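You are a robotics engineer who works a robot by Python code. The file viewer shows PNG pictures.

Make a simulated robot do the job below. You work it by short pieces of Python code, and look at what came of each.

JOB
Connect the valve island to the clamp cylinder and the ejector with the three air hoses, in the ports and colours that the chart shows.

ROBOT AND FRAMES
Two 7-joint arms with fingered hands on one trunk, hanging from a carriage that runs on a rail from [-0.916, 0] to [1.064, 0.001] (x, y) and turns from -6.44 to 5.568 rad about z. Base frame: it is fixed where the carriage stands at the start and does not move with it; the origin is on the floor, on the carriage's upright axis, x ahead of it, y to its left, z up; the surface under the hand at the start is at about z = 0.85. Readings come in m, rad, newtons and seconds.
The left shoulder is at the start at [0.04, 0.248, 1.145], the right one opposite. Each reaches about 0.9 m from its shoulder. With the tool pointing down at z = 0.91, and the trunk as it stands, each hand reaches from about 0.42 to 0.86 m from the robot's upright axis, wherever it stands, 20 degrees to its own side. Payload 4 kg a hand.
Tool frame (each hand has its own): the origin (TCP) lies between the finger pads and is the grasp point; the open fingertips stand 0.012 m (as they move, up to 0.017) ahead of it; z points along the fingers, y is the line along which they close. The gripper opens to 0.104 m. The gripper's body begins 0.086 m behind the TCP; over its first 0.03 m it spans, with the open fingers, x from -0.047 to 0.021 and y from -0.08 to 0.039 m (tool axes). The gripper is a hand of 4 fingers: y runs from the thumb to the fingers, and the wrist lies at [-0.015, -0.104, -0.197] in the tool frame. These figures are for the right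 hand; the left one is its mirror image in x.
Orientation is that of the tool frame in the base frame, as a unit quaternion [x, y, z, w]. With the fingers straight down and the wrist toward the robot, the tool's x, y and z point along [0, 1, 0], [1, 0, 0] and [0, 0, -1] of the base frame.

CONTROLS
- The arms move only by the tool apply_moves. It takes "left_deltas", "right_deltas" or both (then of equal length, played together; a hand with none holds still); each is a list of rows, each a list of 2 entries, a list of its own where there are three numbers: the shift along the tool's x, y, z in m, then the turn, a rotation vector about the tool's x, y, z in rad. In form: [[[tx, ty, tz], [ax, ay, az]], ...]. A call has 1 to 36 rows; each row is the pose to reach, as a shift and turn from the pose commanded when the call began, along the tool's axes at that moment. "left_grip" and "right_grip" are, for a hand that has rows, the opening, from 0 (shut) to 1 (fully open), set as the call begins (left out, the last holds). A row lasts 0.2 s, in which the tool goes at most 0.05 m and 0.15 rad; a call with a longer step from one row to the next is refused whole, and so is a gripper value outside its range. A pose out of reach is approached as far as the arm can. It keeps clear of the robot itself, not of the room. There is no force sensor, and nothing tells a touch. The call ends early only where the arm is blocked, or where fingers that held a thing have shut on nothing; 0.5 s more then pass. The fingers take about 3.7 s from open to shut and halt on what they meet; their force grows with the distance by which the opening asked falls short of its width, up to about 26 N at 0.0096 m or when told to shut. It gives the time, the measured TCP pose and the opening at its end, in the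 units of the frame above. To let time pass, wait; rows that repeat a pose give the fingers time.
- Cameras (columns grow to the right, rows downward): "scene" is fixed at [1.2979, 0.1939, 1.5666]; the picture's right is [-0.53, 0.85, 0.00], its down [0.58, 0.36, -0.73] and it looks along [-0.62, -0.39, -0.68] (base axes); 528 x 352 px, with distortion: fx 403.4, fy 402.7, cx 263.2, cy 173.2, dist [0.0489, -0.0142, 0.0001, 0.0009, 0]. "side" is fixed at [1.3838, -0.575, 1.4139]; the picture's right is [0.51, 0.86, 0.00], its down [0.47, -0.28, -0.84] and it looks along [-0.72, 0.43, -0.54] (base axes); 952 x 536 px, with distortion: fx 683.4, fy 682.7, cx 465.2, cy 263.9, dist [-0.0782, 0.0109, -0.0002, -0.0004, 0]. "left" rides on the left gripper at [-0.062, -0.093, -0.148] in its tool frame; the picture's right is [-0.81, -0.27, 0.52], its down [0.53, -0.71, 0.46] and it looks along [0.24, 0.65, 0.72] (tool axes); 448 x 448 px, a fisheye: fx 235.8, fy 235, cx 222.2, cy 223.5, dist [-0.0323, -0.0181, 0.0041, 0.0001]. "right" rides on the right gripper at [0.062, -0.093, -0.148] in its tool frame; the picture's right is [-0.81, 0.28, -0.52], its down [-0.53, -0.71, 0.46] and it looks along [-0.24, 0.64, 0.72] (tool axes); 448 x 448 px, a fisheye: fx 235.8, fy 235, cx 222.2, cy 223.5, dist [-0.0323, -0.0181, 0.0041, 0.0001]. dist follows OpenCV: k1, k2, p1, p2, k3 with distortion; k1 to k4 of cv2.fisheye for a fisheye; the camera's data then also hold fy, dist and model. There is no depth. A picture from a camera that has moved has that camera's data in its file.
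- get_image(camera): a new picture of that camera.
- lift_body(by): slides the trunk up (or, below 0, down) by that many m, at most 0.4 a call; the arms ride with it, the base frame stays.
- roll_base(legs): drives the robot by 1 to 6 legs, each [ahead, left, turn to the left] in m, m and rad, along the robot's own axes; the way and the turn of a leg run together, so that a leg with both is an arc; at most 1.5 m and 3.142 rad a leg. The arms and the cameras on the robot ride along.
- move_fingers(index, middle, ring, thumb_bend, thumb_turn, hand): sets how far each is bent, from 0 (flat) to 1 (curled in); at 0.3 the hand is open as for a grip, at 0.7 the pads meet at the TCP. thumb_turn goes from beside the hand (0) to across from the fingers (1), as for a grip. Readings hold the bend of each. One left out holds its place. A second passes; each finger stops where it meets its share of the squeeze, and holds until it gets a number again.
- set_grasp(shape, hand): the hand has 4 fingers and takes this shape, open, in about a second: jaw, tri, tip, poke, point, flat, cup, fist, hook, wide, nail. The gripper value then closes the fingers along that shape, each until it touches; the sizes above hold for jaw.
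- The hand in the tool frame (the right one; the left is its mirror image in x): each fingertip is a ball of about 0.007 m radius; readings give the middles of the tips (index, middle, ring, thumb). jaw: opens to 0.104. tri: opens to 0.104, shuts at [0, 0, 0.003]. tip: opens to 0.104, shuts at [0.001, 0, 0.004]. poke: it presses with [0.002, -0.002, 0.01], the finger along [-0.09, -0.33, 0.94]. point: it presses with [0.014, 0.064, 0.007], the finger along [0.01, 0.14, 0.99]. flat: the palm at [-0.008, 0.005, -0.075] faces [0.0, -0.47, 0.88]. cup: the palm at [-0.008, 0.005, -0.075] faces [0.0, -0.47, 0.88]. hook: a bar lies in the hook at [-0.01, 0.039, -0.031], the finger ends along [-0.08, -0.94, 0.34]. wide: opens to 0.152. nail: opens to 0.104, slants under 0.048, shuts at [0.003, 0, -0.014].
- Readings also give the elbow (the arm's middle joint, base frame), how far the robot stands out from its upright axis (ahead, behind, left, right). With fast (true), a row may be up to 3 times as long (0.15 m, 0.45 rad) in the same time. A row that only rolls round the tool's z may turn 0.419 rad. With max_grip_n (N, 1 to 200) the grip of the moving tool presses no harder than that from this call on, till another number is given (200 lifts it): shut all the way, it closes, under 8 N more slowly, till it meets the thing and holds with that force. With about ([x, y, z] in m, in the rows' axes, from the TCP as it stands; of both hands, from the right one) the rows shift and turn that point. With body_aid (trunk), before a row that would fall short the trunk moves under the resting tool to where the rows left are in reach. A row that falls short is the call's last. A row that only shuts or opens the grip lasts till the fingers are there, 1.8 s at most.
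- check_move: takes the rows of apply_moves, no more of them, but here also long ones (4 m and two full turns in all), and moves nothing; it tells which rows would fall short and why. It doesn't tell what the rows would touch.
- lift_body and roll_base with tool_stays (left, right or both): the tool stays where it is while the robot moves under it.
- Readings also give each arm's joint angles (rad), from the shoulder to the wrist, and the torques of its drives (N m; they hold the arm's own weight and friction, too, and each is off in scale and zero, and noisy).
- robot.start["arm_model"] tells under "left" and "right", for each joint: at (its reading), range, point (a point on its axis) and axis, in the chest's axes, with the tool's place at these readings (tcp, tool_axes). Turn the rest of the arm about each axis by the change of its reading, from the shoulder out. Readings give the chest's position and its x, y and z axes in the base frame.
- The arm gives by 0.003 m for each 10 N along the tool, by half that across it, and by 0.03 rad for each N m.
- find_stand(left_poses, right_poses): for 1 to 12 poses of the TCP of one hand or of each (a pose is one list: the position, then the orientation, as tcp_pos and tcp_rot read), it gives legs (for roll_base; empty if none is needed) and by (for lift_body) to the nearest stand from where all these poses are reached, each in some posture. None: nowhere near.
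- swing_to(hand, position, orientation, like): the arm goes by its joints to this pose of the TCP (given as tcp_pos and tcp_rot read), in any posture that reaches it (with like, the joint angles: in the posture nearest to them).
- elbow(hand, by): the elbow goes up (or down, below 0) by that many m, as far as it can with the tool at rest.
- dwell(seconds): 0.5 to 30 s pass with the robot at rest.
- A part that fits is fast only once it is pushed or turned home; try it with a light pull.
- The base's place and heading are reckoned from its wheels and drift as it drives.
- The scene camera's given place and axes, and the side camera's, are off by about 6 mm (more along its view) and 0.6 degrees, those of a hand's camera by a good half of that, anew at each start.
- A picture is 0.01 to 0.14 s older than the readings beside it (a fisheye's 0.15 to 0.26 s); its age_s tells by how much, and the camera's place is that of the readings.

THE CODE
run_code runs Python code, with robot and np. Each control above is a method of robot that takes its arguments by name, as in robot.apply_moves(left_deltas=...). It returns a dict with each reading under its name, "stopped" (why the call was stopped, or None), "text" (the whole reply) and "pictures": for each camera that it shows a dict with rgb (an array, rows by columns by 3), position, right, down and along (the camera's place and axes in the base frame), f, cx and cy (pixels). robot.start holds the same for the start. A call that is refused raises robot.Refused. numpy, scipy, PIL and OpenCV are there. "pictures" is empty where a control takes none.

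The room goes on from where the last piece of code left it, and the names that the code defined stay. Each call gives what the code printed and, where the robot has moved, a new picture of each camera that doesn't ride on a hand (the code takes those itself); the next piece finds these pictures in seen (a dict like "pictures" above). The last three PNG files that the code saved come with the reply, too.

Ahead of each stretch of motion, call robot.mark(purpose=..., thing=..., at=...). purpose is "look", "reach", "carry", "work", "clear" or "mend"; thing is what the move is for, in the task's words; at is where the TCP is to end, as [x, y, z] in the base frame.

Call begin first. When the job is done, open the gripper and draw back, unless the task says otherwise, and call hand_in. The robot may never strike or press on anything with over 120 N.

Request:
begin()

```text
The code runs in /workdir/runs/start0.
clock: 0.0
left_tcp_pos: [0.6381, 0.0178, 1.0953]
left_tcp_rot: [0.707, 0.707, -0.001, -0.001]
left_opening: 0.1039
left_shape: jaw
left_bend: [0.3, 0.3, 0.3, 0.3, 0.97]
left_fingertips: [[-0.006, 0.0581, 0.0024], [0.0107, 0.0595, 0.0043], [0.0288, 0.0601, 0.0001], [0.0003, -0.0593, 0.0023]]
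left_joint angles: [1.239, 0.007, -0.632, 1.391, 0.358, -1.868, 0.653]
left_joint torques: [20.41, 0.04, 3.32, 3.23, -0.25, 0.93, 0.14]
left_elbow: [0.3537, 0.2285, 1.0629]
right_tcp_pos: [0.4849, -0.3838, 1.1088]
right_tcp_rot: [0.707, 0.707, 0.0, 0.0]
right_opening: 0.1036
right_shape: jaw
right_bend: [0.3, 0.3, 0.3, 0.3, 0.97]
right_fingertips: [[0.006, 0.059, 0.0033], [-0.011, 0.0589, 0.0034], [-0.0285, 0.0587, 0.0], [-0.0005, -0.0589, 0.0025]]
right_joint angles: [0.115, 2.145, 0.054, 2.046, 1.836, -0.89, 0.555]
right_joint torques: [8.42, 10.75, 6.98, -4.38, -0.26, 0.64, -0.01]
right_elbow: [0.0483, -0.5187, 1.326]
trunk travel left (down, up): [-0.267, 0.496]
robot x, y, heading: [0.0002, -0.0017, -0.002]
stands out: [0.714, 0.094, 0.317, 0.601]
chest position: [0.0004, -0.0006, 1.1461]
chest axes: [[1.0, 0.0, 0.0], [0.0, 1.0, 0.0], [0.0, 0.0, 1.0]]
at 0 s; pictures: scene, side
```

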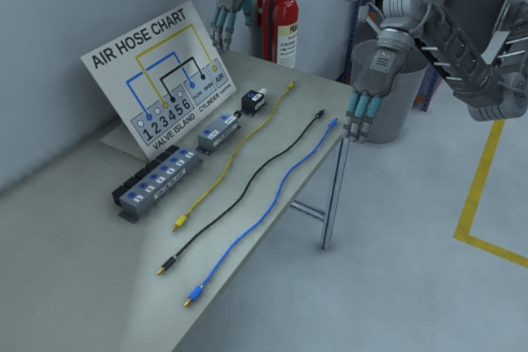

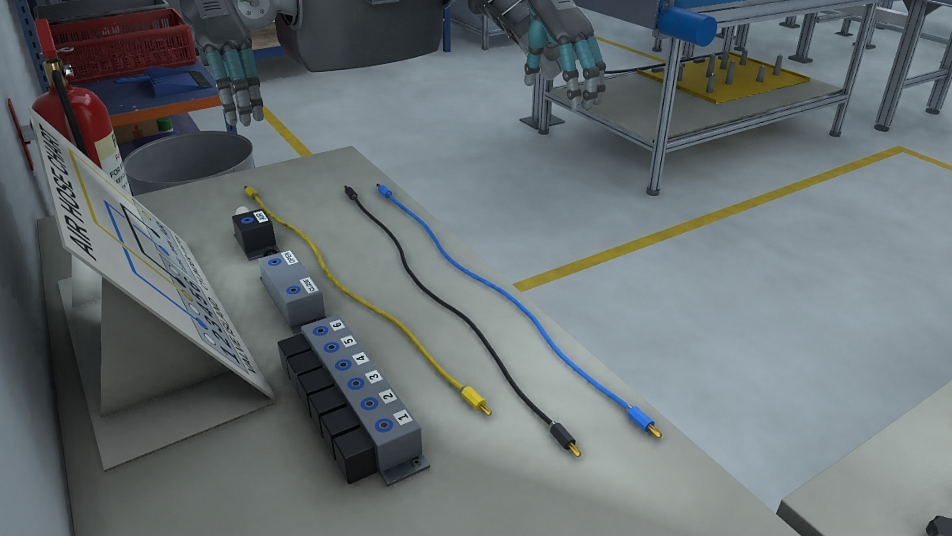

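```python
import cv2, os
from PIL import Image
print(robot.start.keys())
print(robot.start['arm_model'])
P0=robot.start['pictures']
for k,v in P0.items():
    print(k,{a:b for a,b in v.items() if a!='rgb'})
def save(rgb,name,box=None,s=1):
    im=Image.fromarray(np.asarray(rgb).astype(np.uint8))
    if box: im=im.crop(box)
    im=im.resize((int(im.width*s),int(im.height*s)),Image.LANCZOS)
    im.save(name)
save(P0['scene']['rgb'],'chart.png',(70,0,290,230),5)
L=robot.get_image(camera='left'); R=robot.get_image(camera='right')
print(L.keys())
L0=L['pictures']['left'];R0=R['pictures']['right']
save(L0['rgb'],'l.png',s=2);save(R0['rgb'],'r.png',s=2)
```

```text
dict_keys(['stopped', 'text', 'clock', 'left_tcp_pos', 'left_tcp_rot', 'left_opening', 'left_shape', 'left_bend', 'left_fingertips', 'left_joint angles', 'left_joint torques', 'left_elbow', 'right_tcp_pos', 'right_tcp_rot', 'right_opening', 'right_shape', 'right_bend', 'right_fingertips', 'right_joint angles', 'right_joint torques', 'right_elbow', 'trunk travel left (down, up)', 'robot x, y, heading', 'stands out', 'chest position', 'chest axes', 'pictures', 'arm_model'])
{'left': {'at': [1.23918, 0.00663, -0.63233, 1.3912, 0.35744, -1.86733, 0.65223], 'range': [[-1.15192, 2.96706], [-0.40143, 2.56563], [-2.56563, 2.56563], [0.03491, 2.51327], [-2.86234, 2.86234], [-2.00713, 2.00713], [-3.00197, 3.00197]], 'point': [[0.04, 0.1765, 0.0], [0.04, 0.2483, 0.0], [0.132, 0.2489, -0.0317], [0.355, 0.2323, -0.0822], [0.4306, 0.1704, -0.0185], [0.5336, 0.0317, 0.1467], [0.5667, 0.0317, 0.1028]], 'axis': [[0.0, -1.0, 0.0], [0.3256, 0.0, 0.9455], [-0.9455, -0.0067, 0.3255], [-0.1873, -0.8066, -0.5606], [-0.4309, 0.5804, -0.691], [-0.4843, -0.7949, -0.3656], [-0.6022, -0.0002, 0.7983]], 'slides': [False, False, False, False, False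, False, False], 'tcp': [0.6382, 0.0167, -0.0505], 'tool_axes': [[-0.0004, 1.0, 0.0], [1.0, 0.0004, 0.0005], [0.0005, 0.0, -1.0]]}, 'right': {'at': [0.11467, 2.14501, 0.05411, 2.045, 1.83626, -0.89047, 0.55467], 'range': [[-1.15192, 2.96706], [-0.40143, 2.56563], [-2.56563, 2.56563], [0.03491, 2.51327], [-2.86234, 2.86234], [-2.00713, 2.00713], [-3.00197, 3.00197]], 'point': [[0.04, -0.1765, 0.0], [0.04, -0.2483, 0.0], [0.0339, -0.33, 0.0525], [0.0502, -0.5198, 0.18], [0.1643, -0.4963, 0.1852], [0.3809, -0.3984, 0.1602], [0.414, -0.3984, 0.1163]], 'axis': [[0.0, -1.0, 0.0], [-0.9934, 0.0, -0.1144], [-0.0621, -0.8396, 0.5396], [-0.1497, 0.5424, 0.8267], [0.9063, 0.4095, -0.1046], [0.4207, -0.8502, 0.3165], [0.6018, 0.0004, -0.7987]], 'slides': [False, False, False, False, False, False, False], 'tcp': [0.4853, -0.3833, -0.037], 'tool_axes': [[-0.0001, 1.0, 0.0004], [1.0, 0.0001, -0.0001], [-0.0001, 0.0004, -1.0]]}}
scene {'position': array([1.2979, 0.1939, 1.5666]), 'right': array([-0.5254,  0.8509,  0.    ]), 'down': array([ 0.578 ,  0.3569, -0.7338]), 'along': array([-0.6244, -0.3855, -0.6793]), 'f': 403.4, 'cx': 263.2, 'cy': 173.2, 'fy': 402.7, 'dist': array([ 0.0489, -0.0142,  0.0001,  0.0009,  0.    ]), 'model': 'radial', 'age_s': 0.072}
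right {'position': array([ 0.3943, -0.3209,  1.2568]), 'right': array([ 0.2769, -0.81  ,  0.517 ]), 'down': array([-0.7124, -0.5341, -0.4552]), 'along': array([ 0.6448, -0.2422, -0.725 ]), 'f': 235.8, 'cx': 222.2, 'cy': 223.5, 'fy': 235.0, 'dist': array([-0.0323, -0.0181,  0.0041,  0.0001]), 'model': 'fisheye', 'age_s': 0.247}
left {'position': array([ 0.544 , -0.0453,  1.2418]), 'right': array([-0.2733, -0.8104, -0.5183]), 'down': array([-0.7136,  0.532 , -0.4557]), 'along': array([ 0.645 ,  0.2454, -0.7237]), 'f': 235.8, 'cx': 222.2, 'cy': 223.5, 'fy': 235.0, 'dist': array([-0.0323, -0.0181,  0.0041,  0.0001]), 'model': 'fisheye', 'age_s': 0.23}
side {'position': array([ 1.3838, -0.575 ,  1.4139]), 'right': array([0.5122, 0.8589, 0.    ]), 'down': array([ 0.465 , -0.2773, -0.8407]), 'along': array([-0.7221,  0.4306, -0.5414]), 'f': 683.4, 'cx': 465.2, 'cy': 263.9, 'fy': 682.7, 'dist': array([-0.0782,  0.0109, -0.0002, -0.0004,  0.    ]), 'model': 'radial', 'age_s': 0.087}
dict_keys(['stopped', 'text', 'taken', 'pictures'])
at 0 s; pictures: chart.png, l.png, r.png
```

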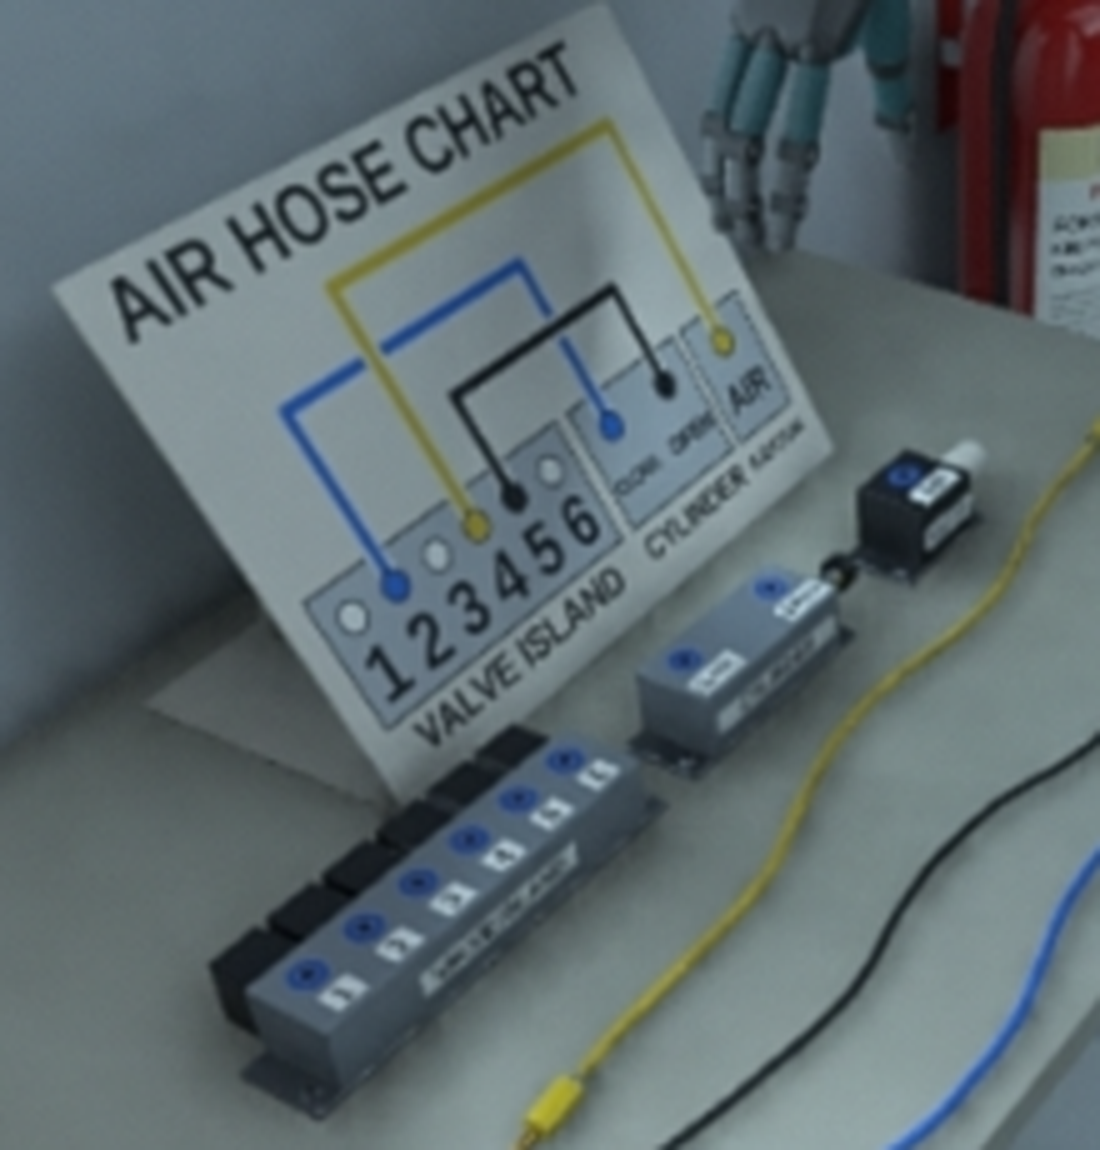

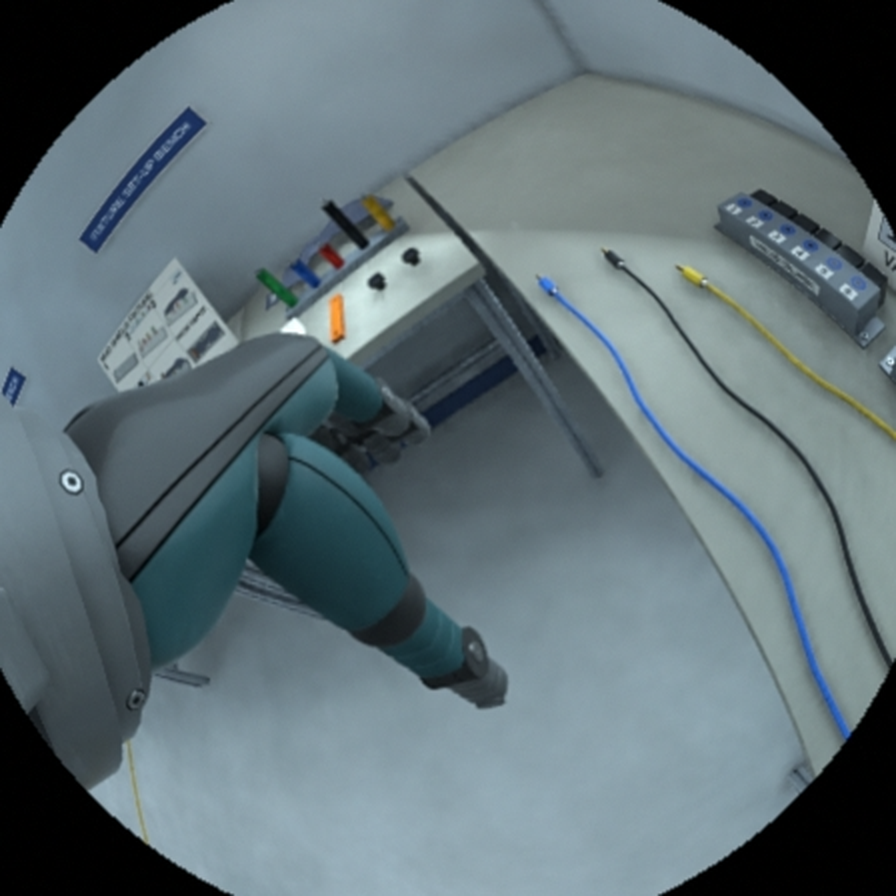

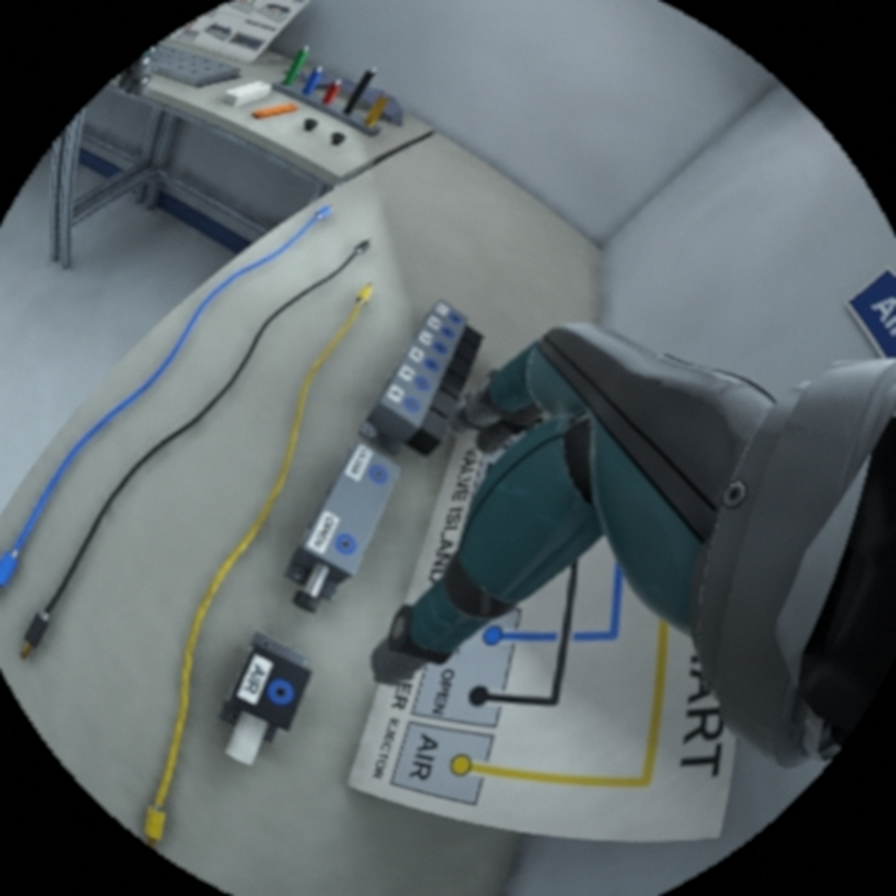

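```python
def avg(cam,n=6):
    ps=[robot.get_image(camera=cam)['pictures'][cam] for _ in range(n)]
    d=dict(ps[-1]); d['rgb']=np.mean([p['rgb'].astype(float) for p in ps],0).round().astype(np.uint8)
    print(cam,'noise',np.std([p['rgb'].astype(float) for p in ps],0).mean())
    return d
S0=avg('side',3);C0=avg('scene',3);L0=avg('left',3);R0=avg('right',3)
from PIL import ImageDraw
def zoom(p,name,box,s,step=10,marks=None):
    rgb=p['rgb'] if isinstance(p,dict) else p
    im=Image.fromarray(rgb).crop(box)
    im=im.resize((im.width*s,im.height*s),Image.BICUBIC)
    d=ImageDraw.Draw(im)
    for x in range((box[0]//step+1)*step,box[2],step):
        X=(x-box[0]+0.5)*s; d.line([(X,0),(X,8)],fill=(255,0,0)); d.text((X+2,8),str(x),fill=(255,0,0))
    for y in range((box[1]//step+1)*step,box[3],step):
        Y=(y-box[1]+0.5)*s; d.line([(0,Y),(8,Y)],fill=(255,0,0)); d.text((10,Y-5),str(y),fill=(255,0,0))
    if marks is not None:
        for m in marks:
            X=(m[0]-box[0]+0.5)*s;Y=(m[1]-box[1]+0.5)*s
            d.ellipse([X-2,Y-2,X+2,Y+2],outline=(255,0,0))
    if name: im.save(name)
    return im
zoom(S0,'a.png',(270,300,450,490),6)
zoom(S0,'b.png',(220,170,410,320),6)
zoom(S0,'c.png',(440,365,680,470),5)
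```

```text
side noise 0.5372365109709036
scene noise 0.5380965777840364
left noise 3.5655859491067354
right noise 5.140720082879685
at 0 s; pictures: a.png, b.png, c.png
```

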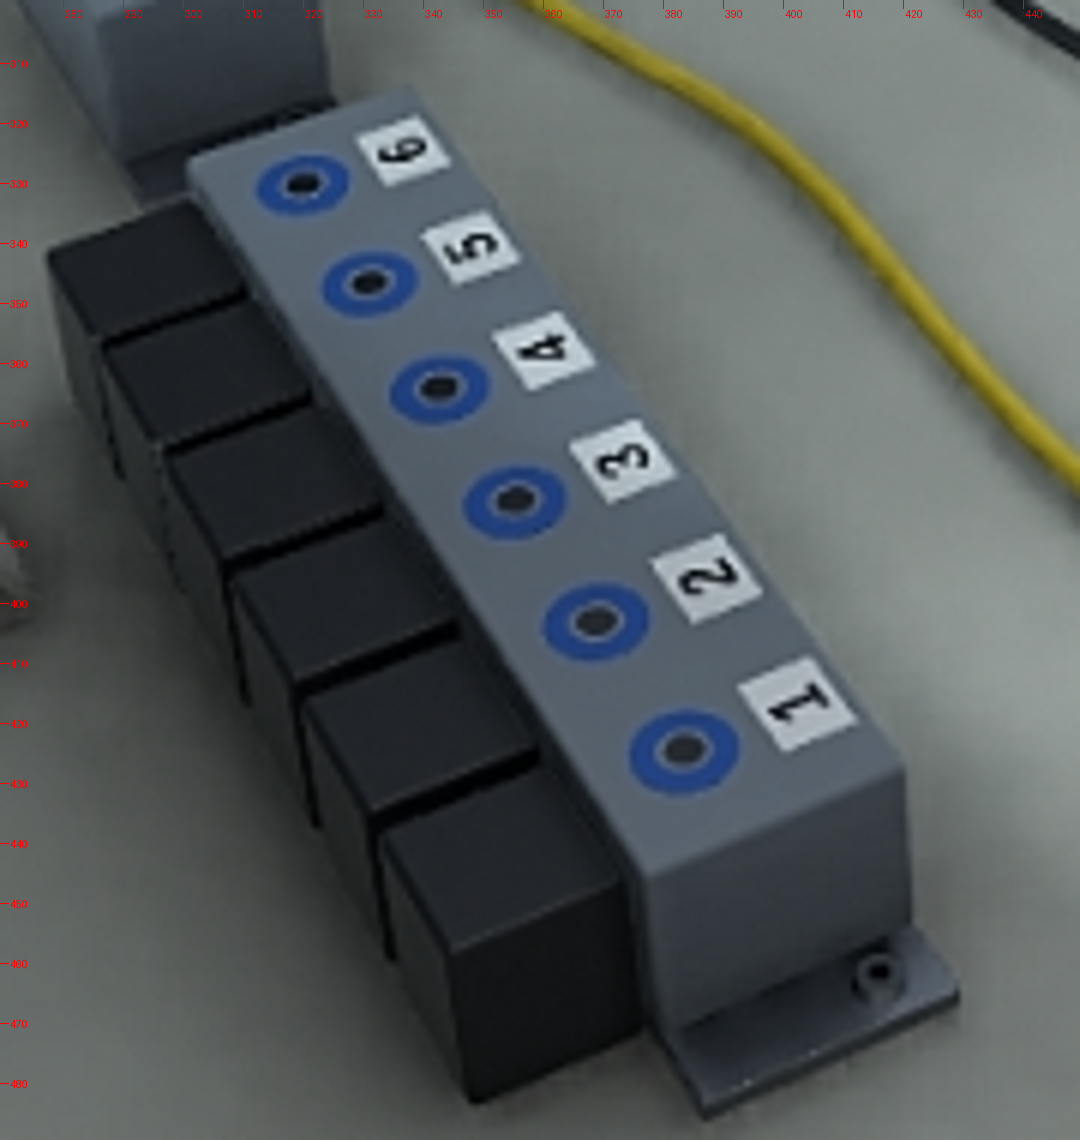

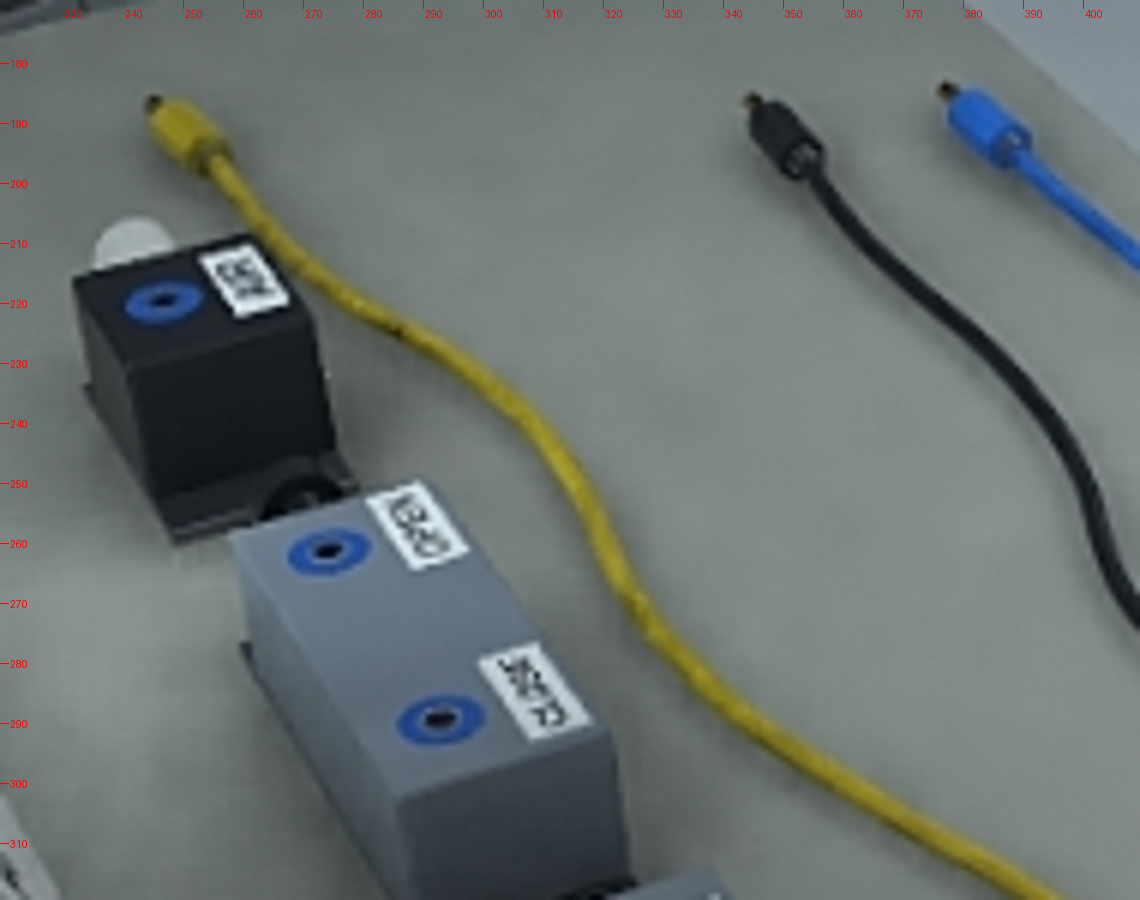

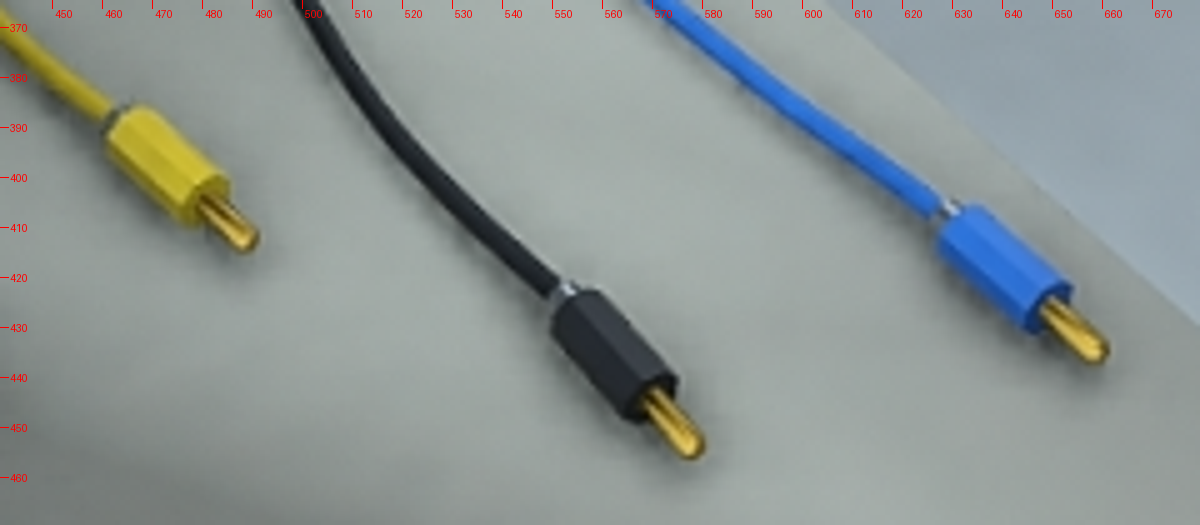

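```python
zoom(C0,'a.png',(105,75,285,230),6)
zoom(C0,'b.png',(145,200,225,320),9)
zoom(C0,'c.png',(270,70,350,140),12)
```

```text
at 0 s; pictures: a.png, b.png, c.png
```

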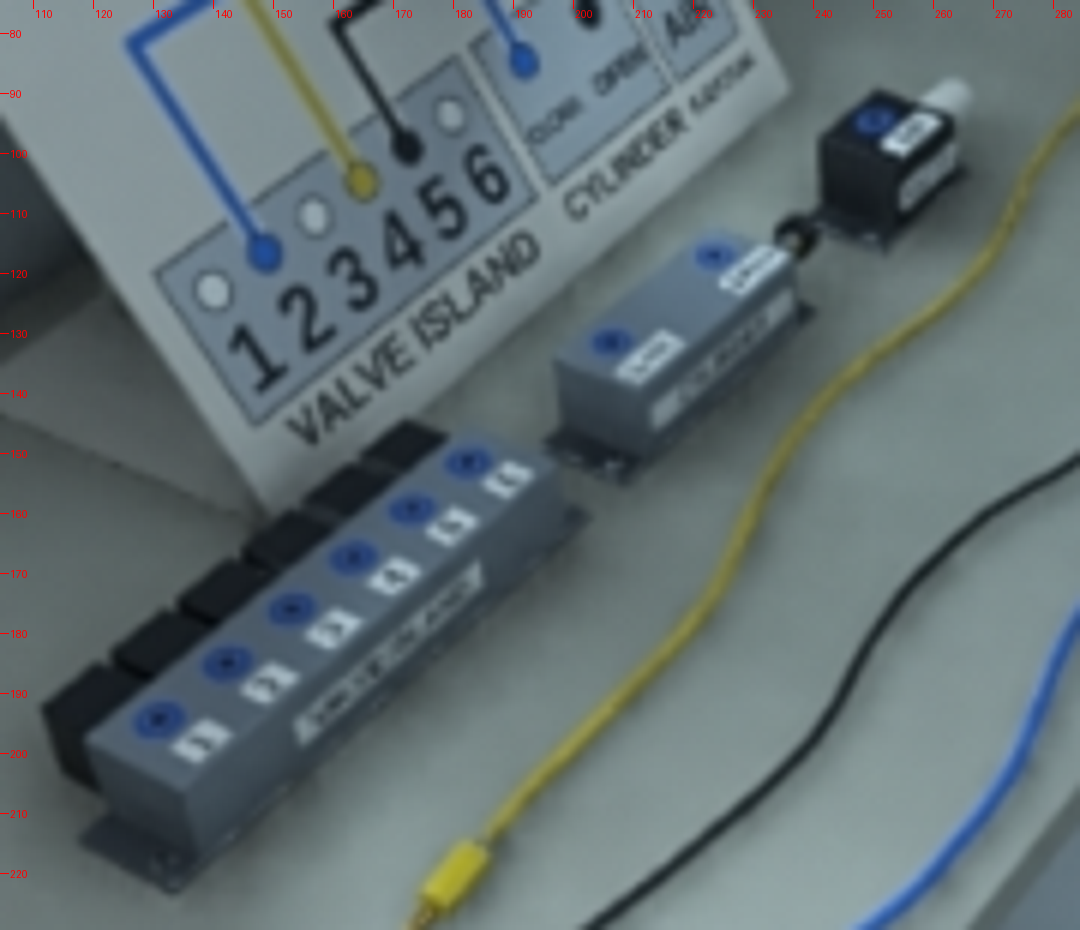

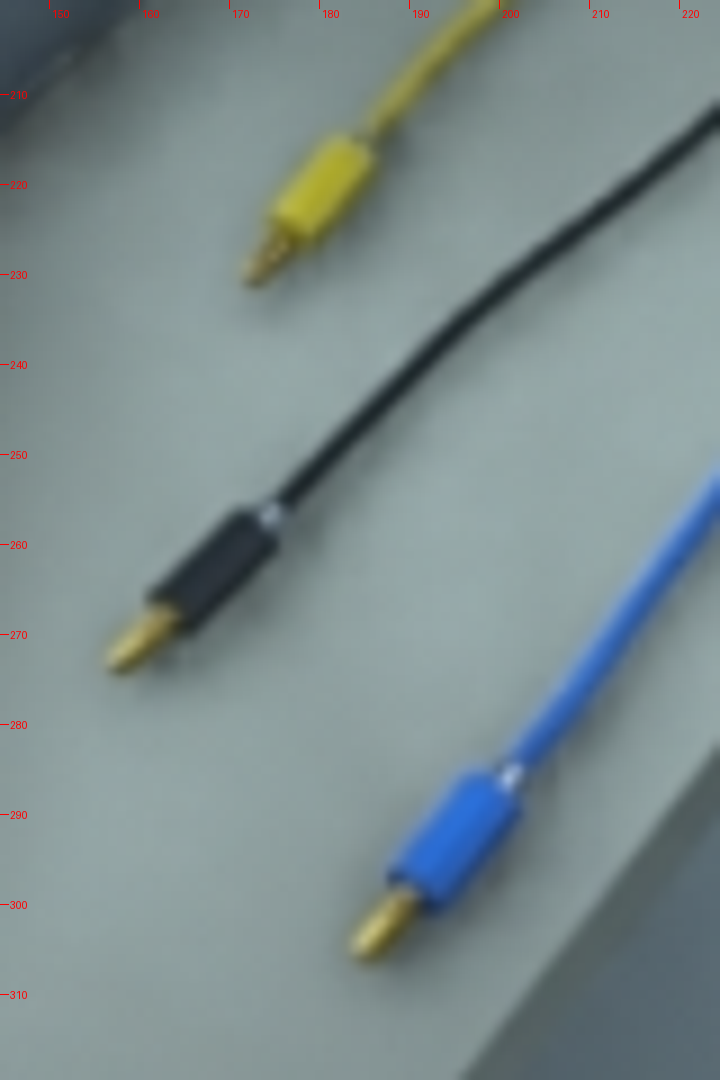

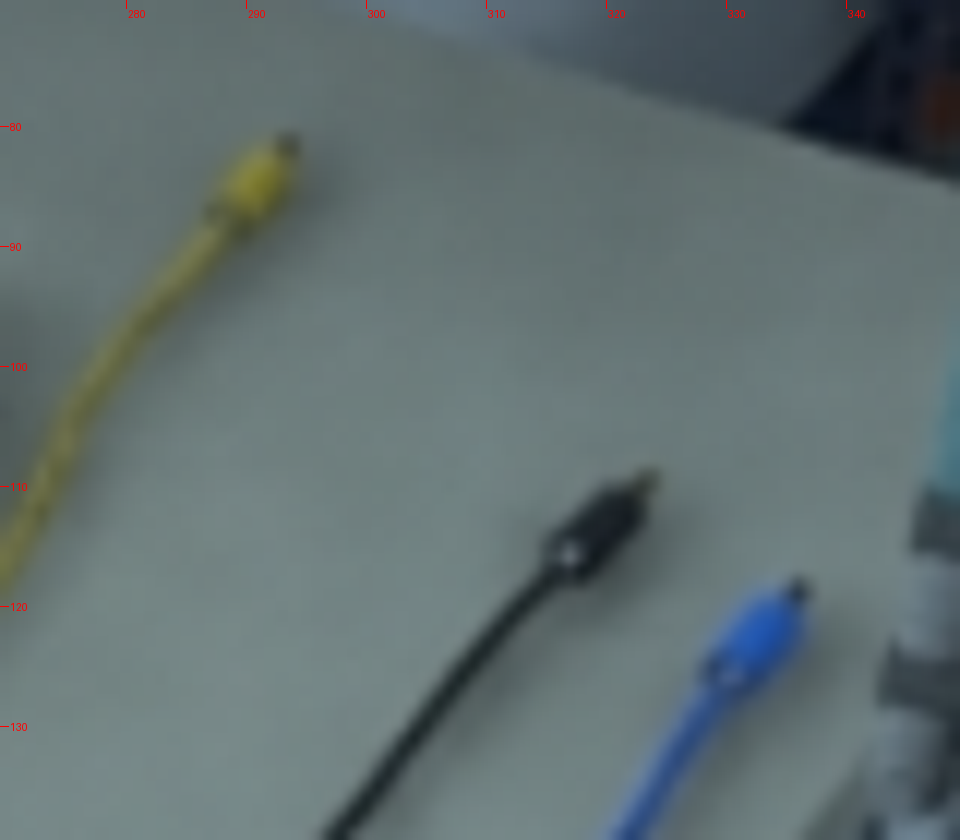

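```python
L0=robot.get_image(camera='left')['pictures']['left'];R0=robot.get_image(camera='right')['pictures']['right']
for i in range(4):
    p=robot.get_image(camera='right')['pictures']['right']; print(p['position'],p['along'],p['rgb'].mean(), cv2.phaseCorrelate(p['rgb'].mean(2),R0['rgb'].mean(2)))
zoom(R0,'a.png',(140,90,260,290),6)
zoom(R0,'b.png',(0,250,200,440),6)
zoom(L0,'c.png',(255,80,448,190),6)
```

```text
[ 0.3943 -0.3209  1.2568] [ 0.6448 -0.2422 -0.725 ] 103.79940110809949 ((0.0004663140175864555, -0.002712468516364197), 0.9339717410016964)
[ 0.3943 -0.3209  1.2568] [ 0.6448 -0.2422 -0.725 ] 108.85980681335035 ((0.00640161888958346, 0.004579761410923311), 0.9391449213884677)
[ 0.3943 -0.3209  1.2568] [ 0.6448 -0.2422 -0.725 ] 111.49231372236395 ((-0.01490465387274753, 0.012220894114051362), 0.9363039704849428)
[ 0.3943 -0.3209  1.2568] [ 0.6448 -0.2422 -0.725 ] 103.99819800967262 ((0.002547963121912744, 0.0006654738494376033), 0.9349047290676591)
at 0 s; pictures: a.png, b.png, c.png
```

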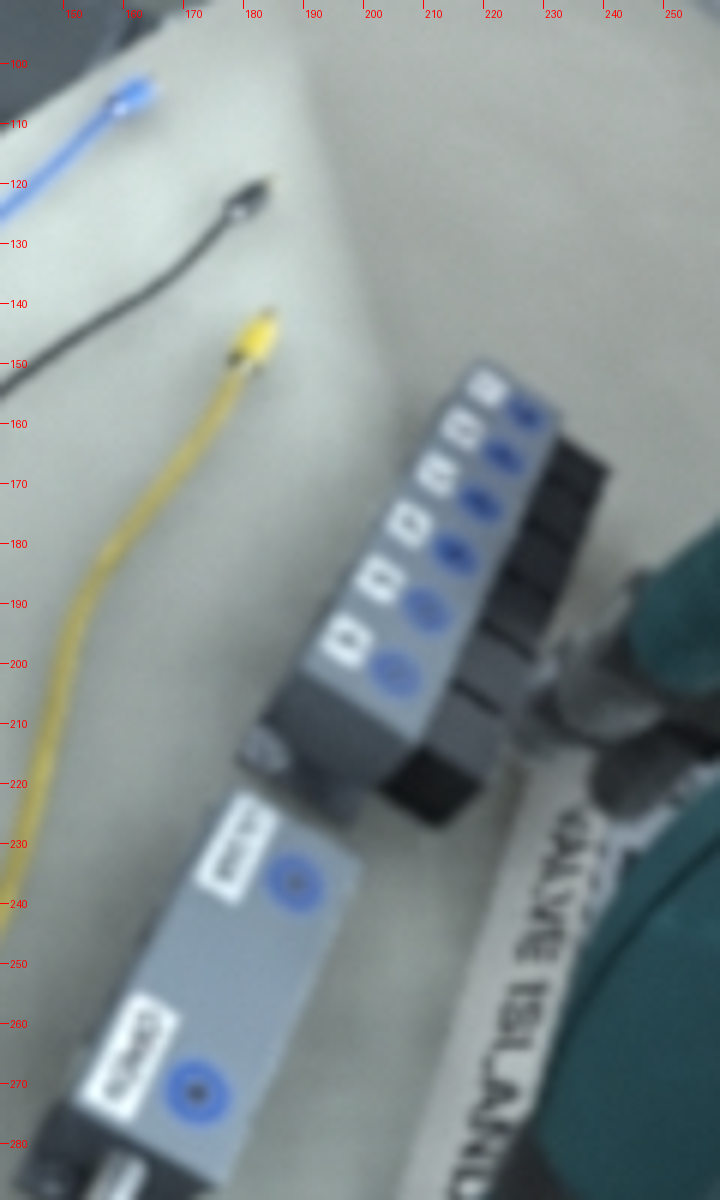

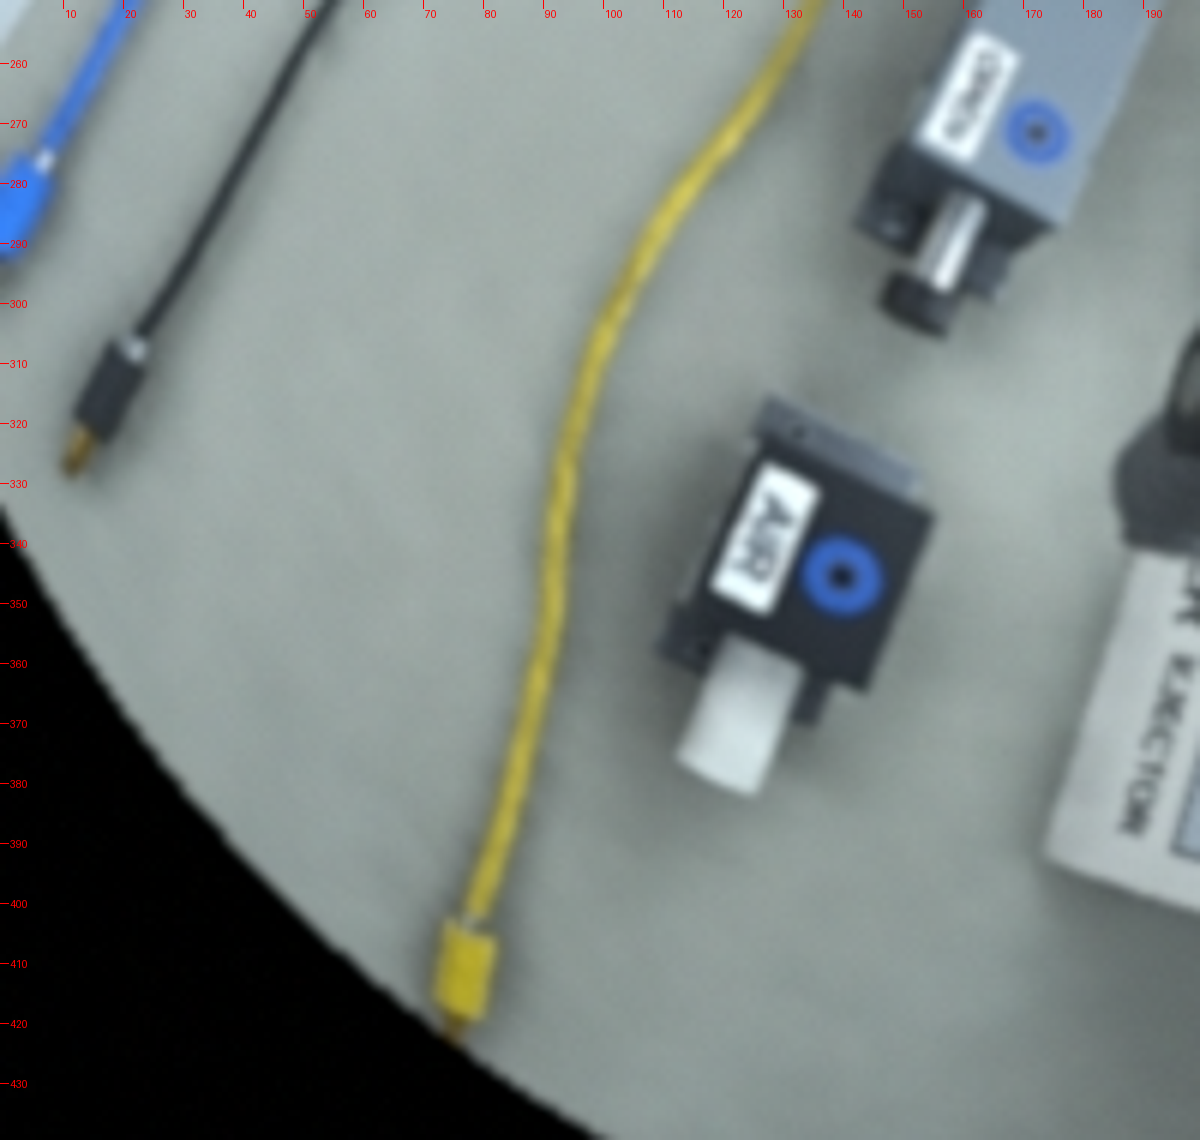

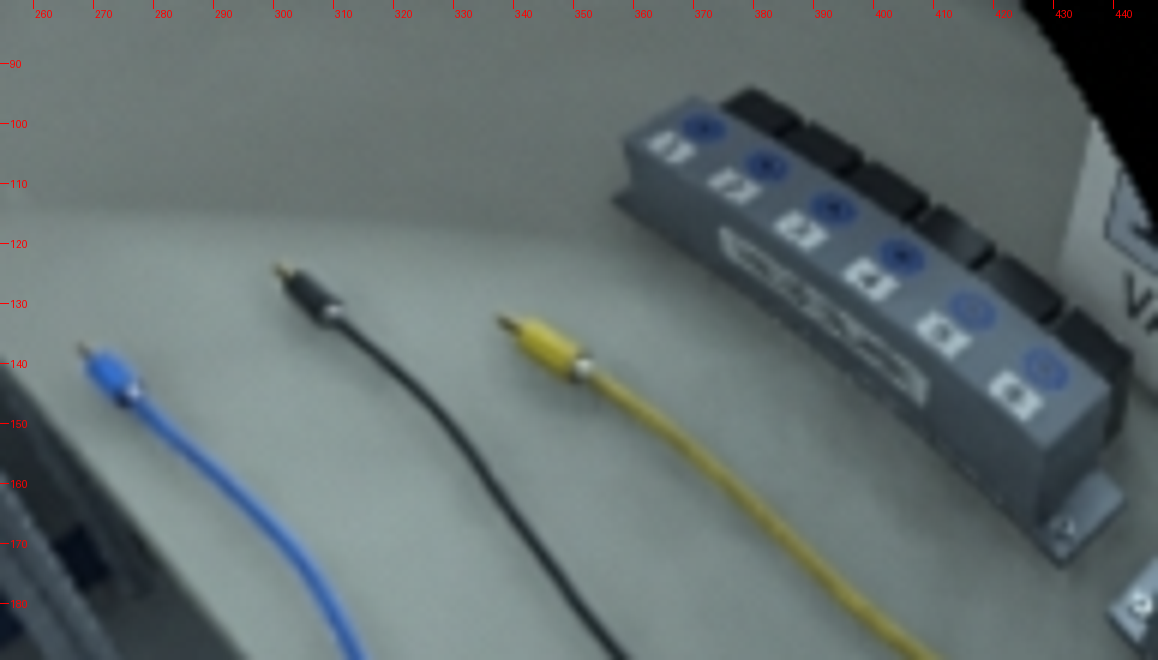

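```python
from scipy.spatial.transform import Rotation as Rot, Slerp
from scipy.optimize import least_squares
np.set_printoptions(precision=4,suppress=True,linewidth=160)
def camR(p):
    M=np.array([p['right'],p['down'],p['along']]).T
    u,_,vt=np.linalg.svd(M); return u@vt
def proj(p,X,e=None):
    X=np.atleast_2d(X); Rm=camR(p); c=np.array(p['position'])
    if e is not None:
        c=c+Rm@e[:3]; Rm=Rm@Rot.from_rotvec(e[3:6]).as_matrix()
    Q=(X-c)@Rm; k=p['dist']
    if p['model']=='fisheye':
        r=np.hypot(Q[:,0],Q[:,1]); th=np.arctan2(r,Q[:,2])
        td=th*(1+k[0]*th**2+k[1]*th**4+k[2]*th**6+k[3]*th**8)
        x=Q[:,0]/r*td;y=Q[:,1]/r*td
    else:
        a=Q[:,0]/Q[:,2];b=Q[:,1]/Q[:,2];r2=a*a+b*b;g=1+k[0]*r2+k[1]*r2**2+k[4]*r2**3
        x=a*g+2*k[2]*a*b+k[3]*(r2+2*a*a);y=b*g+k[2]*(r2+2*b*b)+2*k[3]*a*b
    return np.c_[p['f']*x+p['cx'],p['fy']*y+p['cy']]
def ray(p,uv,e=None):
    K=np.array([[p['f'],0,p['cx']],[0,p['fy'],p['cy']],[0,0,1.]])
    pt=np.array(uv,float).reshape(1,1,2)
    q=(cv2.fisheye.undistortPoints(pt,K,np.array(p['dist'])) if p['model']=='fisheye' else cv2.undistortPoints(pt,K,np.array(p['dist']))).ravel()
    Rm=camR(p); c=np.array(p['position'])
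    if e is not None:
        c=c+Rm@e[:3]; Rm=Rm@Rot.from_rotvec(e[3:6]).as_matrix()
    d=Rm@np.r_[q,1]; return c,d/np.linalg.norm(d)
def tri(rays):
    A=np.zeros((3,3));b=np.zeros(3)
    for c,d in rays:
        M=np.eye(3)-np.outer(d,d);A+=M;b+=M@c
    X=np.linalg.solve(A,b)
    return X,np.array([np.linalg.norm(np.cross(X-c,d)) for c,d in rays])
def onz(p,uv,z,e=None):
    c,d=ray(p,uv,e); return c+d*(z-c[2])/d[2]
def Z(box,s): return lambda x,y:(box[0]+x/s-0.5,box[1]+y/s-0.5)
sa=Z((270,300),6);sb=Z((220,170),6);sc=Z((440,365),5)
ca=Z((105,75),6);cb=Z((145,200),9);cc=Z((270,70),12)
ra=Z((140,90),6);rb=Z((0,250),6);lc=Z((255,80),6)
obs={
'p1':dict(side=sa(684.5,751),scene=ca(159,720),right=ra(526,415),left=lc(704,128)),
'p2':dict(side=sa(596.5,621.5),scene=ca(227,663),right=ra(503,457),left=lc(767,166)),
'p3':dict(side=sa(516,501),scene=ca(292,609),right=ra(480,503),left=lc(833,209)),
'p4':dict(side=sa(440,388),scene=ca(353,557),right=ra(454,553),left=lc(901,257)),
'p5':dict(side=sa(370,283),scene=ca(412,509),right=ra(427,610),left=lc(972,311)),
'p6':dict(side=sa(303,184.5),scene=ca(468,462),right=ra(396,674),left=lc(1045,371)),
'close':dict(side=sb(441,719.5),scene=ca(611,342),right=ra(295,883)),
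'open':dict(side=sb(328.5,551),scene=ca(714,256),right=ra(197,1093)),
'air':dict(side=sb(164,301),scene=ca(874,122),right=rb(842,576)),
'yA':dict(side=sc(167,165),scene=cb(322,192),right=ra(256,340),left=lc(549,346)),
'kA':dict(side=sc(615,355),scene=cb(213,571),right=ra(249,200),left=lc(310,294)),
'bA':dict(side=sc(1005,269),scene=cb(455,840),right=ra(133,97),left=lc(112,376)),
'yAt':dict(side=sc(246,239),scene=cb(254,274),left=lc(504,321)),
'kAt':dict(side=sc(691,445),scene=cb(120,661),left=lc(281,270)),
'bAt':dict(side=sc(1096,351),scene=cb(366,949),left=lc(84,350)),
'yB':dict(side=sb(187,135),scene=cc(254,188),right=rb(465,970)),
'kB':dict(side=sb(785,138),scene=cc(596,531),right=rb(109,391)),
'bB':dict(side=sb(989,126),scene=cc(754,647),right=rb(17,207)),
'yBt':dict(side=sb(154,104),scene=cc(287,146),right=rb(455,1035)),
'kBt':dict(side=sb(752,101),scene=cc(648,480),right=rb(72,466)),
'bBt':dict(side=sb(946,91),scene=cc(797,590)),
'vc':dict(side=sa(958,995),scene=ca(174,890),left=lc(612,200)),
}
cams0=dict(side=S0,scene=C0,right=R0,left=L0)
names=list(obs);cn=list(cams0)
X0=np.array([tri([ray(cams0[c],uv) for c,uv in obs[n].items()])[0] for n in names])
for n,x in zip(names,X0): print(n,x,tri([ray(cams0[c],uv) for c,uv in obs[n].items()])[1])
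sig={'side':np.r_[.004,.004,.007,[.007]*3],'scene':np.r_[.004,.004,.007,[.007]*3],'right':np.r_[.0025,.0025,.004,[.005]*3],'left':np.r_[.0025,.0025,.004,[.005]*3]}
def res(v):
    E={c:v[6*i:6*i+6] for i,c in enumerate(cn)};X=v[24:].reshape(-1,3);r=[]
    for n,x in zip(names,X):
        for c,uv in obs[n].items():
            r+=list((proj(cams0[c],x,E[c])[0]-uv)/(0.25 if n[0]=='p' or n in('close','open','air') else 0.6))
    for c in cn: r+=list(E[c]/sig[c])
    return np.array(r)
sol=least_squares(res,np.r_[np.zeros(24),X0.ravel()])
E={c:sol.x[6*i:6*i+6] for i,c in enumerate(cn)};W=dict(zip(names,sol.x[24:].reshape(-1,3)))
print(sol.cost,E)
for n in names: print(n,W[n],np.round([np.linalg.norm(proj(cams0[c],W[n],E[c])[0]-uv) for c,uv in obs[n].items()],2))
```

```text
p1 [ 0.9137 -0.3908  0.9022] [0.0042 0.0092 0.0042 0.0049]
p2 [ 0.8777 -0.3907  0.9023] [0.0042 0.0093 0.0046 0.0047]
p3 [ 0.8418 -0.3908  0.9024] [0.0042 0.0091 0.0043 0.0048]
p4 [ 0.806  -0.3908  0.9027] [0.0042 0.0093 0.0044 0.0051]
p5 [ 0.7702 -0.3909  0.9026] [0.0039 0.0089 0.004  0.0053]
p6 [ 0.7341 -0.3912  0.9024] [0.0037 0.0088 0.0039 0.0054]
close [ 0.6361 -0.3924  0.9055] [0.0045 0.0062 0.0049]
open [ 0.5576 -0.3926  0.9061] [0.0043 0.0056 0.0047]
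air [ 0.4212 -0.3927  0.9075] [0.0041 0.0048 0.0041]
yA [ 0.8937 -0.2711  0.8656] [0.0047 0.0082 0.0024 0.0061]
kA [ 0.992  -0.2191  0.864 ] [0.0042 0.0085 0.0027 0.0062]
bA [ 1.0164 -0.1295  0.8639] [0.0043 0.0083 0.0017 0.0071]
yAt [ 0.9213 -0.2695  0.8633] [0.0036 0.0083 0.0068]
kAt [ 1.0204 -0.2214  0.8632] [0.0037 0.0083 0.0073]
bAt [ 1.0455 -0.1294  0.8638] [0.0041 0.0082 0.0077]
yB [ 0.2574 -0.3453  0.8726] [0.0047 0.0056 0.0031]
kB [ 0.3503 -0.1956  0.8704] [0.0027 0.0034 0.001 ]
bB [ 0.3731 -0.1417  0.8693] [0.0026 0.0032 0.0019]
yBt [ 0.2335 -0.3483  0.873 ] [0.0045 0.0055 0.0033]
kBt [ 0.3233 -0.1946  0.8707] [0.0024 0.0035 0.0014]
bBt [ 0.3447 -0.1419  0.8695] [0.0026 0.0026]
vc [ 0.9509 -0.361   0.8597] [0.004  0.0086 0.0067]
14.245525490916869 {'side': array([ 0.0031, -0.0041,  0.0052, -0.0053,  0.0003, -0.0039]), 'scene': array([ 0.0008,  0.004 , -0.0039, -0.008 ,  0.005 , -0.007 ]), 'right': array([ 0.0001,  0.0014, -0.0059, -0.0034, -0.001 ,  0.0046]), 'left': array([ 0.0021, -0.0022,  0.0041, -0.0003,  0.0029, -0.0002])}
p1 [ 0.9156 -0.3882  0.8981] [0.04 0.04 0.14 0.04]
p2 [ 0.8795 -0.3883  0.898 ] [0.03 0.02 0.17 0.11]
p3 [ 0.8437 -0.3883  0.898 ] [0.03 0.05 0.07 0.08]
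p4 [ 0.8079 -0.3884  0.8981] [0.1  0.11 0.23 0.03]
p5 [ 0.772  -0.3885  0.8978] [0.03 0.03 0.13 0.1 ]
p6 [ 0.7359 -0.3888  0.8975] [0.03 0.03 0.1  0.11]
close [ 0.6365 -0.389   0.8975] [0.03 0.04 0.03]
open [ 0.5568 -0.3893  0.8971] [0.02 0.06 0.02]
air [ 0.4169 -0.3897  0.8963] [0.16 0.24 0.13]
yA [ 0.8957 -0.2686  0.8612] [0.41 0.59 0.42 0.42]
kA [ 0.9942 -0.2159  0.8606] [0.04 0.19 0.44 0.36]
bA [ 1.0188 -0.126   0.8608] [0.05 0.26 0.6  0.26]
yAt [ 0.9231 -0.2652  0.8593] [0.13 0.19 0.23]
kAt [ 1.0221 -0.2172  0.8596] [0.17 0.34 0.37]
bAt [ 1.0473 -0.1254  0.8602] [0.11 0.29 0.31]
yB [ 0.2472 -0.3418  0.8577] [0.18 0.42 0.14]
kB [ 0.3443 -0.1891  0.859 ] [0.17 0.21 0.09]
bB [ 0.3678 -0.1343  0.8587] [0.33 0.14 0.38]
yBt [ 0.2223 -0.3449  0.858 ] [0.15 0.29 0.15]
kBt [ 0.3164 -0.1881  0.8589] [0.25 0.27 0.13]
bBt [ 0.3401 -0.1352  0.8589] [0.11 0.17]
vc [ 0.9525 -0.3566  0.855 ] [0.16 0.35 0.16]
at 0 s; pictures: none, as the robot has not moved
```

```python
ports=['p1','p2','p3','p4','p5','p6','close','open','air']
plugs=['yA','kA','bA','yB','kB','bB']
def res2(v):
    X=dict(zip(names,v[24:].reshape(-1,3)))
    zp=np.array([X[n][2] for n in ports]);zq=np.array([X[n][2] for n in plugs+[q+'t' for q in plugs]])
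    return np.r_[res(v),(zp-zp.mean())/0.0003,(zq-zq.mean())/0.0005,(np.linalg.norm(X['p1']-X['p6'])-0.18)/0.0002]
sol=least_squares(res2,sol.x)
E={c:sol.x[6*i:6*i+6] for i,c in enumerate(cn)};W=dict(zip(names,sol.x[24:].reshape(-1,3)))
print(sol.cost,E)
for n in names: print(n,W[n],np.round([np.linalg.norm(proj(cams0[c],W[n],E[c])[0]-uv) for c,uv in obs[n].items()],2))
zt=0.852
for uv in [(353,146),(800,535),(37,220),(75,535),(274,401),(104,469)]: print(uv,onz(S0,uv,zt,E['side']))
for uv in [(149,160),(236,89)]: print(uv,onz(C0,uv,zt,E['scene']))
print('chart top',tri([ray(S0,(66,249),E['side']),ray(C0,(80.5,57),E['scene'])]),tri([ray(S0,(32,110),E['side']),ray(C0,(190,0.5),E['scene'])]))
for uv in [sa(188,160),sa(410,88),sa(905,768),sa(648,877),sb(231,532),sb(612,725),sb(400,798),sb(73,277),sb(310,315)]: print(onz(S0,uv,0.8965,E['side']))
zoom(S0,'a.png',(160,0,330,140),6)
zoom(S0,'b.png',(460,0,630,125),6)
zoom(C0,'c.png',(330,0,528,150),5)
```

```text
17.02500192416457 {'side': array([ 0.0032, -0.0031,  0.0049, -0.0034, -0.0003, -0.0021]), 'scene': array([ 0.0007,  0.0052, -0.0045, -0.0058,  0.006 , -0.0076]), 'right': array([ 0.0005,  0.0013, -0.0068, -0.0051, -0.0021,  0.0044]), 'left': array([ 0.0022, -0.0018,  0.0031, -0.0012,  0.0032, -0.    ])}
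p1 [ 0.9146 -0.3883  0.898 ] [0.05 0.03 0.14 0.05]
p2 [ 0.8785 -0.3884  0.898 ] [0.03 0.04 0.19 0.11]
p3 [ 0.8426 -0.3884  0.898 ] [0.02 0.05 0.08 0.08]
p4 [ 0.8067 -0.3885  0.8981] [0.08 0.15 0.24 0.04]
p5 [ 0.7708 -0.3886  0.898 ] [0.02 0.01 0.14 0.09]
p6 [ 0.7346 -0.3888  0.8979] [0.07 0.05 0.08 0.14]
close [ 0.6352 -0.389   0.898 ] [0.05 0.05 0.03]
open [ 0.5555 -0.3893  0.898 ] [0.03 0.07 0.02]
air [ 0.4157 -0.3896  0.8979] [0.12 0.26 0.16]
yA [ 0.8944 -0.2686  0.8603] [0.34 0.45 0.68 0.63]
kA [ 0.9933 -0.2159  0.86  ] [0.05 0.18 0.43 0.43]
bA [ 1.018  -0.1259  0.8601] [0.09 0.3  0.61 0.33]
yAt [ 0.9224 -0.2654  0.8598] [0.25 0.06 0.52]
kAt [ 1.0215 -0.2174  0.8598] [0.06 0.2  0.58]
bAt [ 1.0466 -0.1255  0.8599] [0.06 0.16 0.36]
yB [ 0.2464 -0.3417  0.86  ] [0.29 0.44 0.11]
kB [ 0.3429 -0.1889  0.8601] [0.23 0.21 0.19]
bB [ 0.3666 -0.1342  0.86  ] [0.39 0.19 0.5 ]
yBt [ 0.2213 -0.3447  0.86  ] [0.18 0.34 0.17]
kBt [ 0.315  -0.1878  0.8601] [0.3  0.26 0.21]
bBt [ 0.3385 -0.1348  0.86  ] [0.13 0.16]
vc [ 0.9515 -0.3568  0.8548] [0.17 0.37 0.18]
(353, 146) [ 0.1326 -0.0964  0.852 ]
(800, 535) [ 1.2097 -0.0938  0.852 ]
(37, 220) [ 0.1392 -0.6927  0.852 ]
(75, 535) [ 0.8571 -0.6919  0.852 ]
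(274, 401) [ 0.7752 -0.4665  0.852 ]
(104, 469) [ 0.7844 -0.6557  0.852 ]
(149, 160) [ 0.7704 -0.4811  0.852 ]
(236, 89) [ 0.3516 -0.4889  0.852 ]
chart top (array([ 0.7825, -0.6156,  1.1122]), array([0.0016, 0.0016])) (array([ 0.3684, -0.6305,  1.1118]), array([0.0013, 0.0013]))
[ 0.7135 -0.4058  0.8965]
[ 0.7137 -0.3574  0.8965]
[ 0.9358 -0.3571  0.8965]
[ 0.9359 -0.405   0.8965]
[ 0.5331 -0.4063  0.8965]
[ 0.6541 -0.3565  0.8965]
[ 0.6567 -0.4056  0.8965]
[ 0.3881 -0.4063  0.8965]
[ 0.4404 -0.3583  0.8965]
at 0 s; pictures: a.png, b.png, c.png
```

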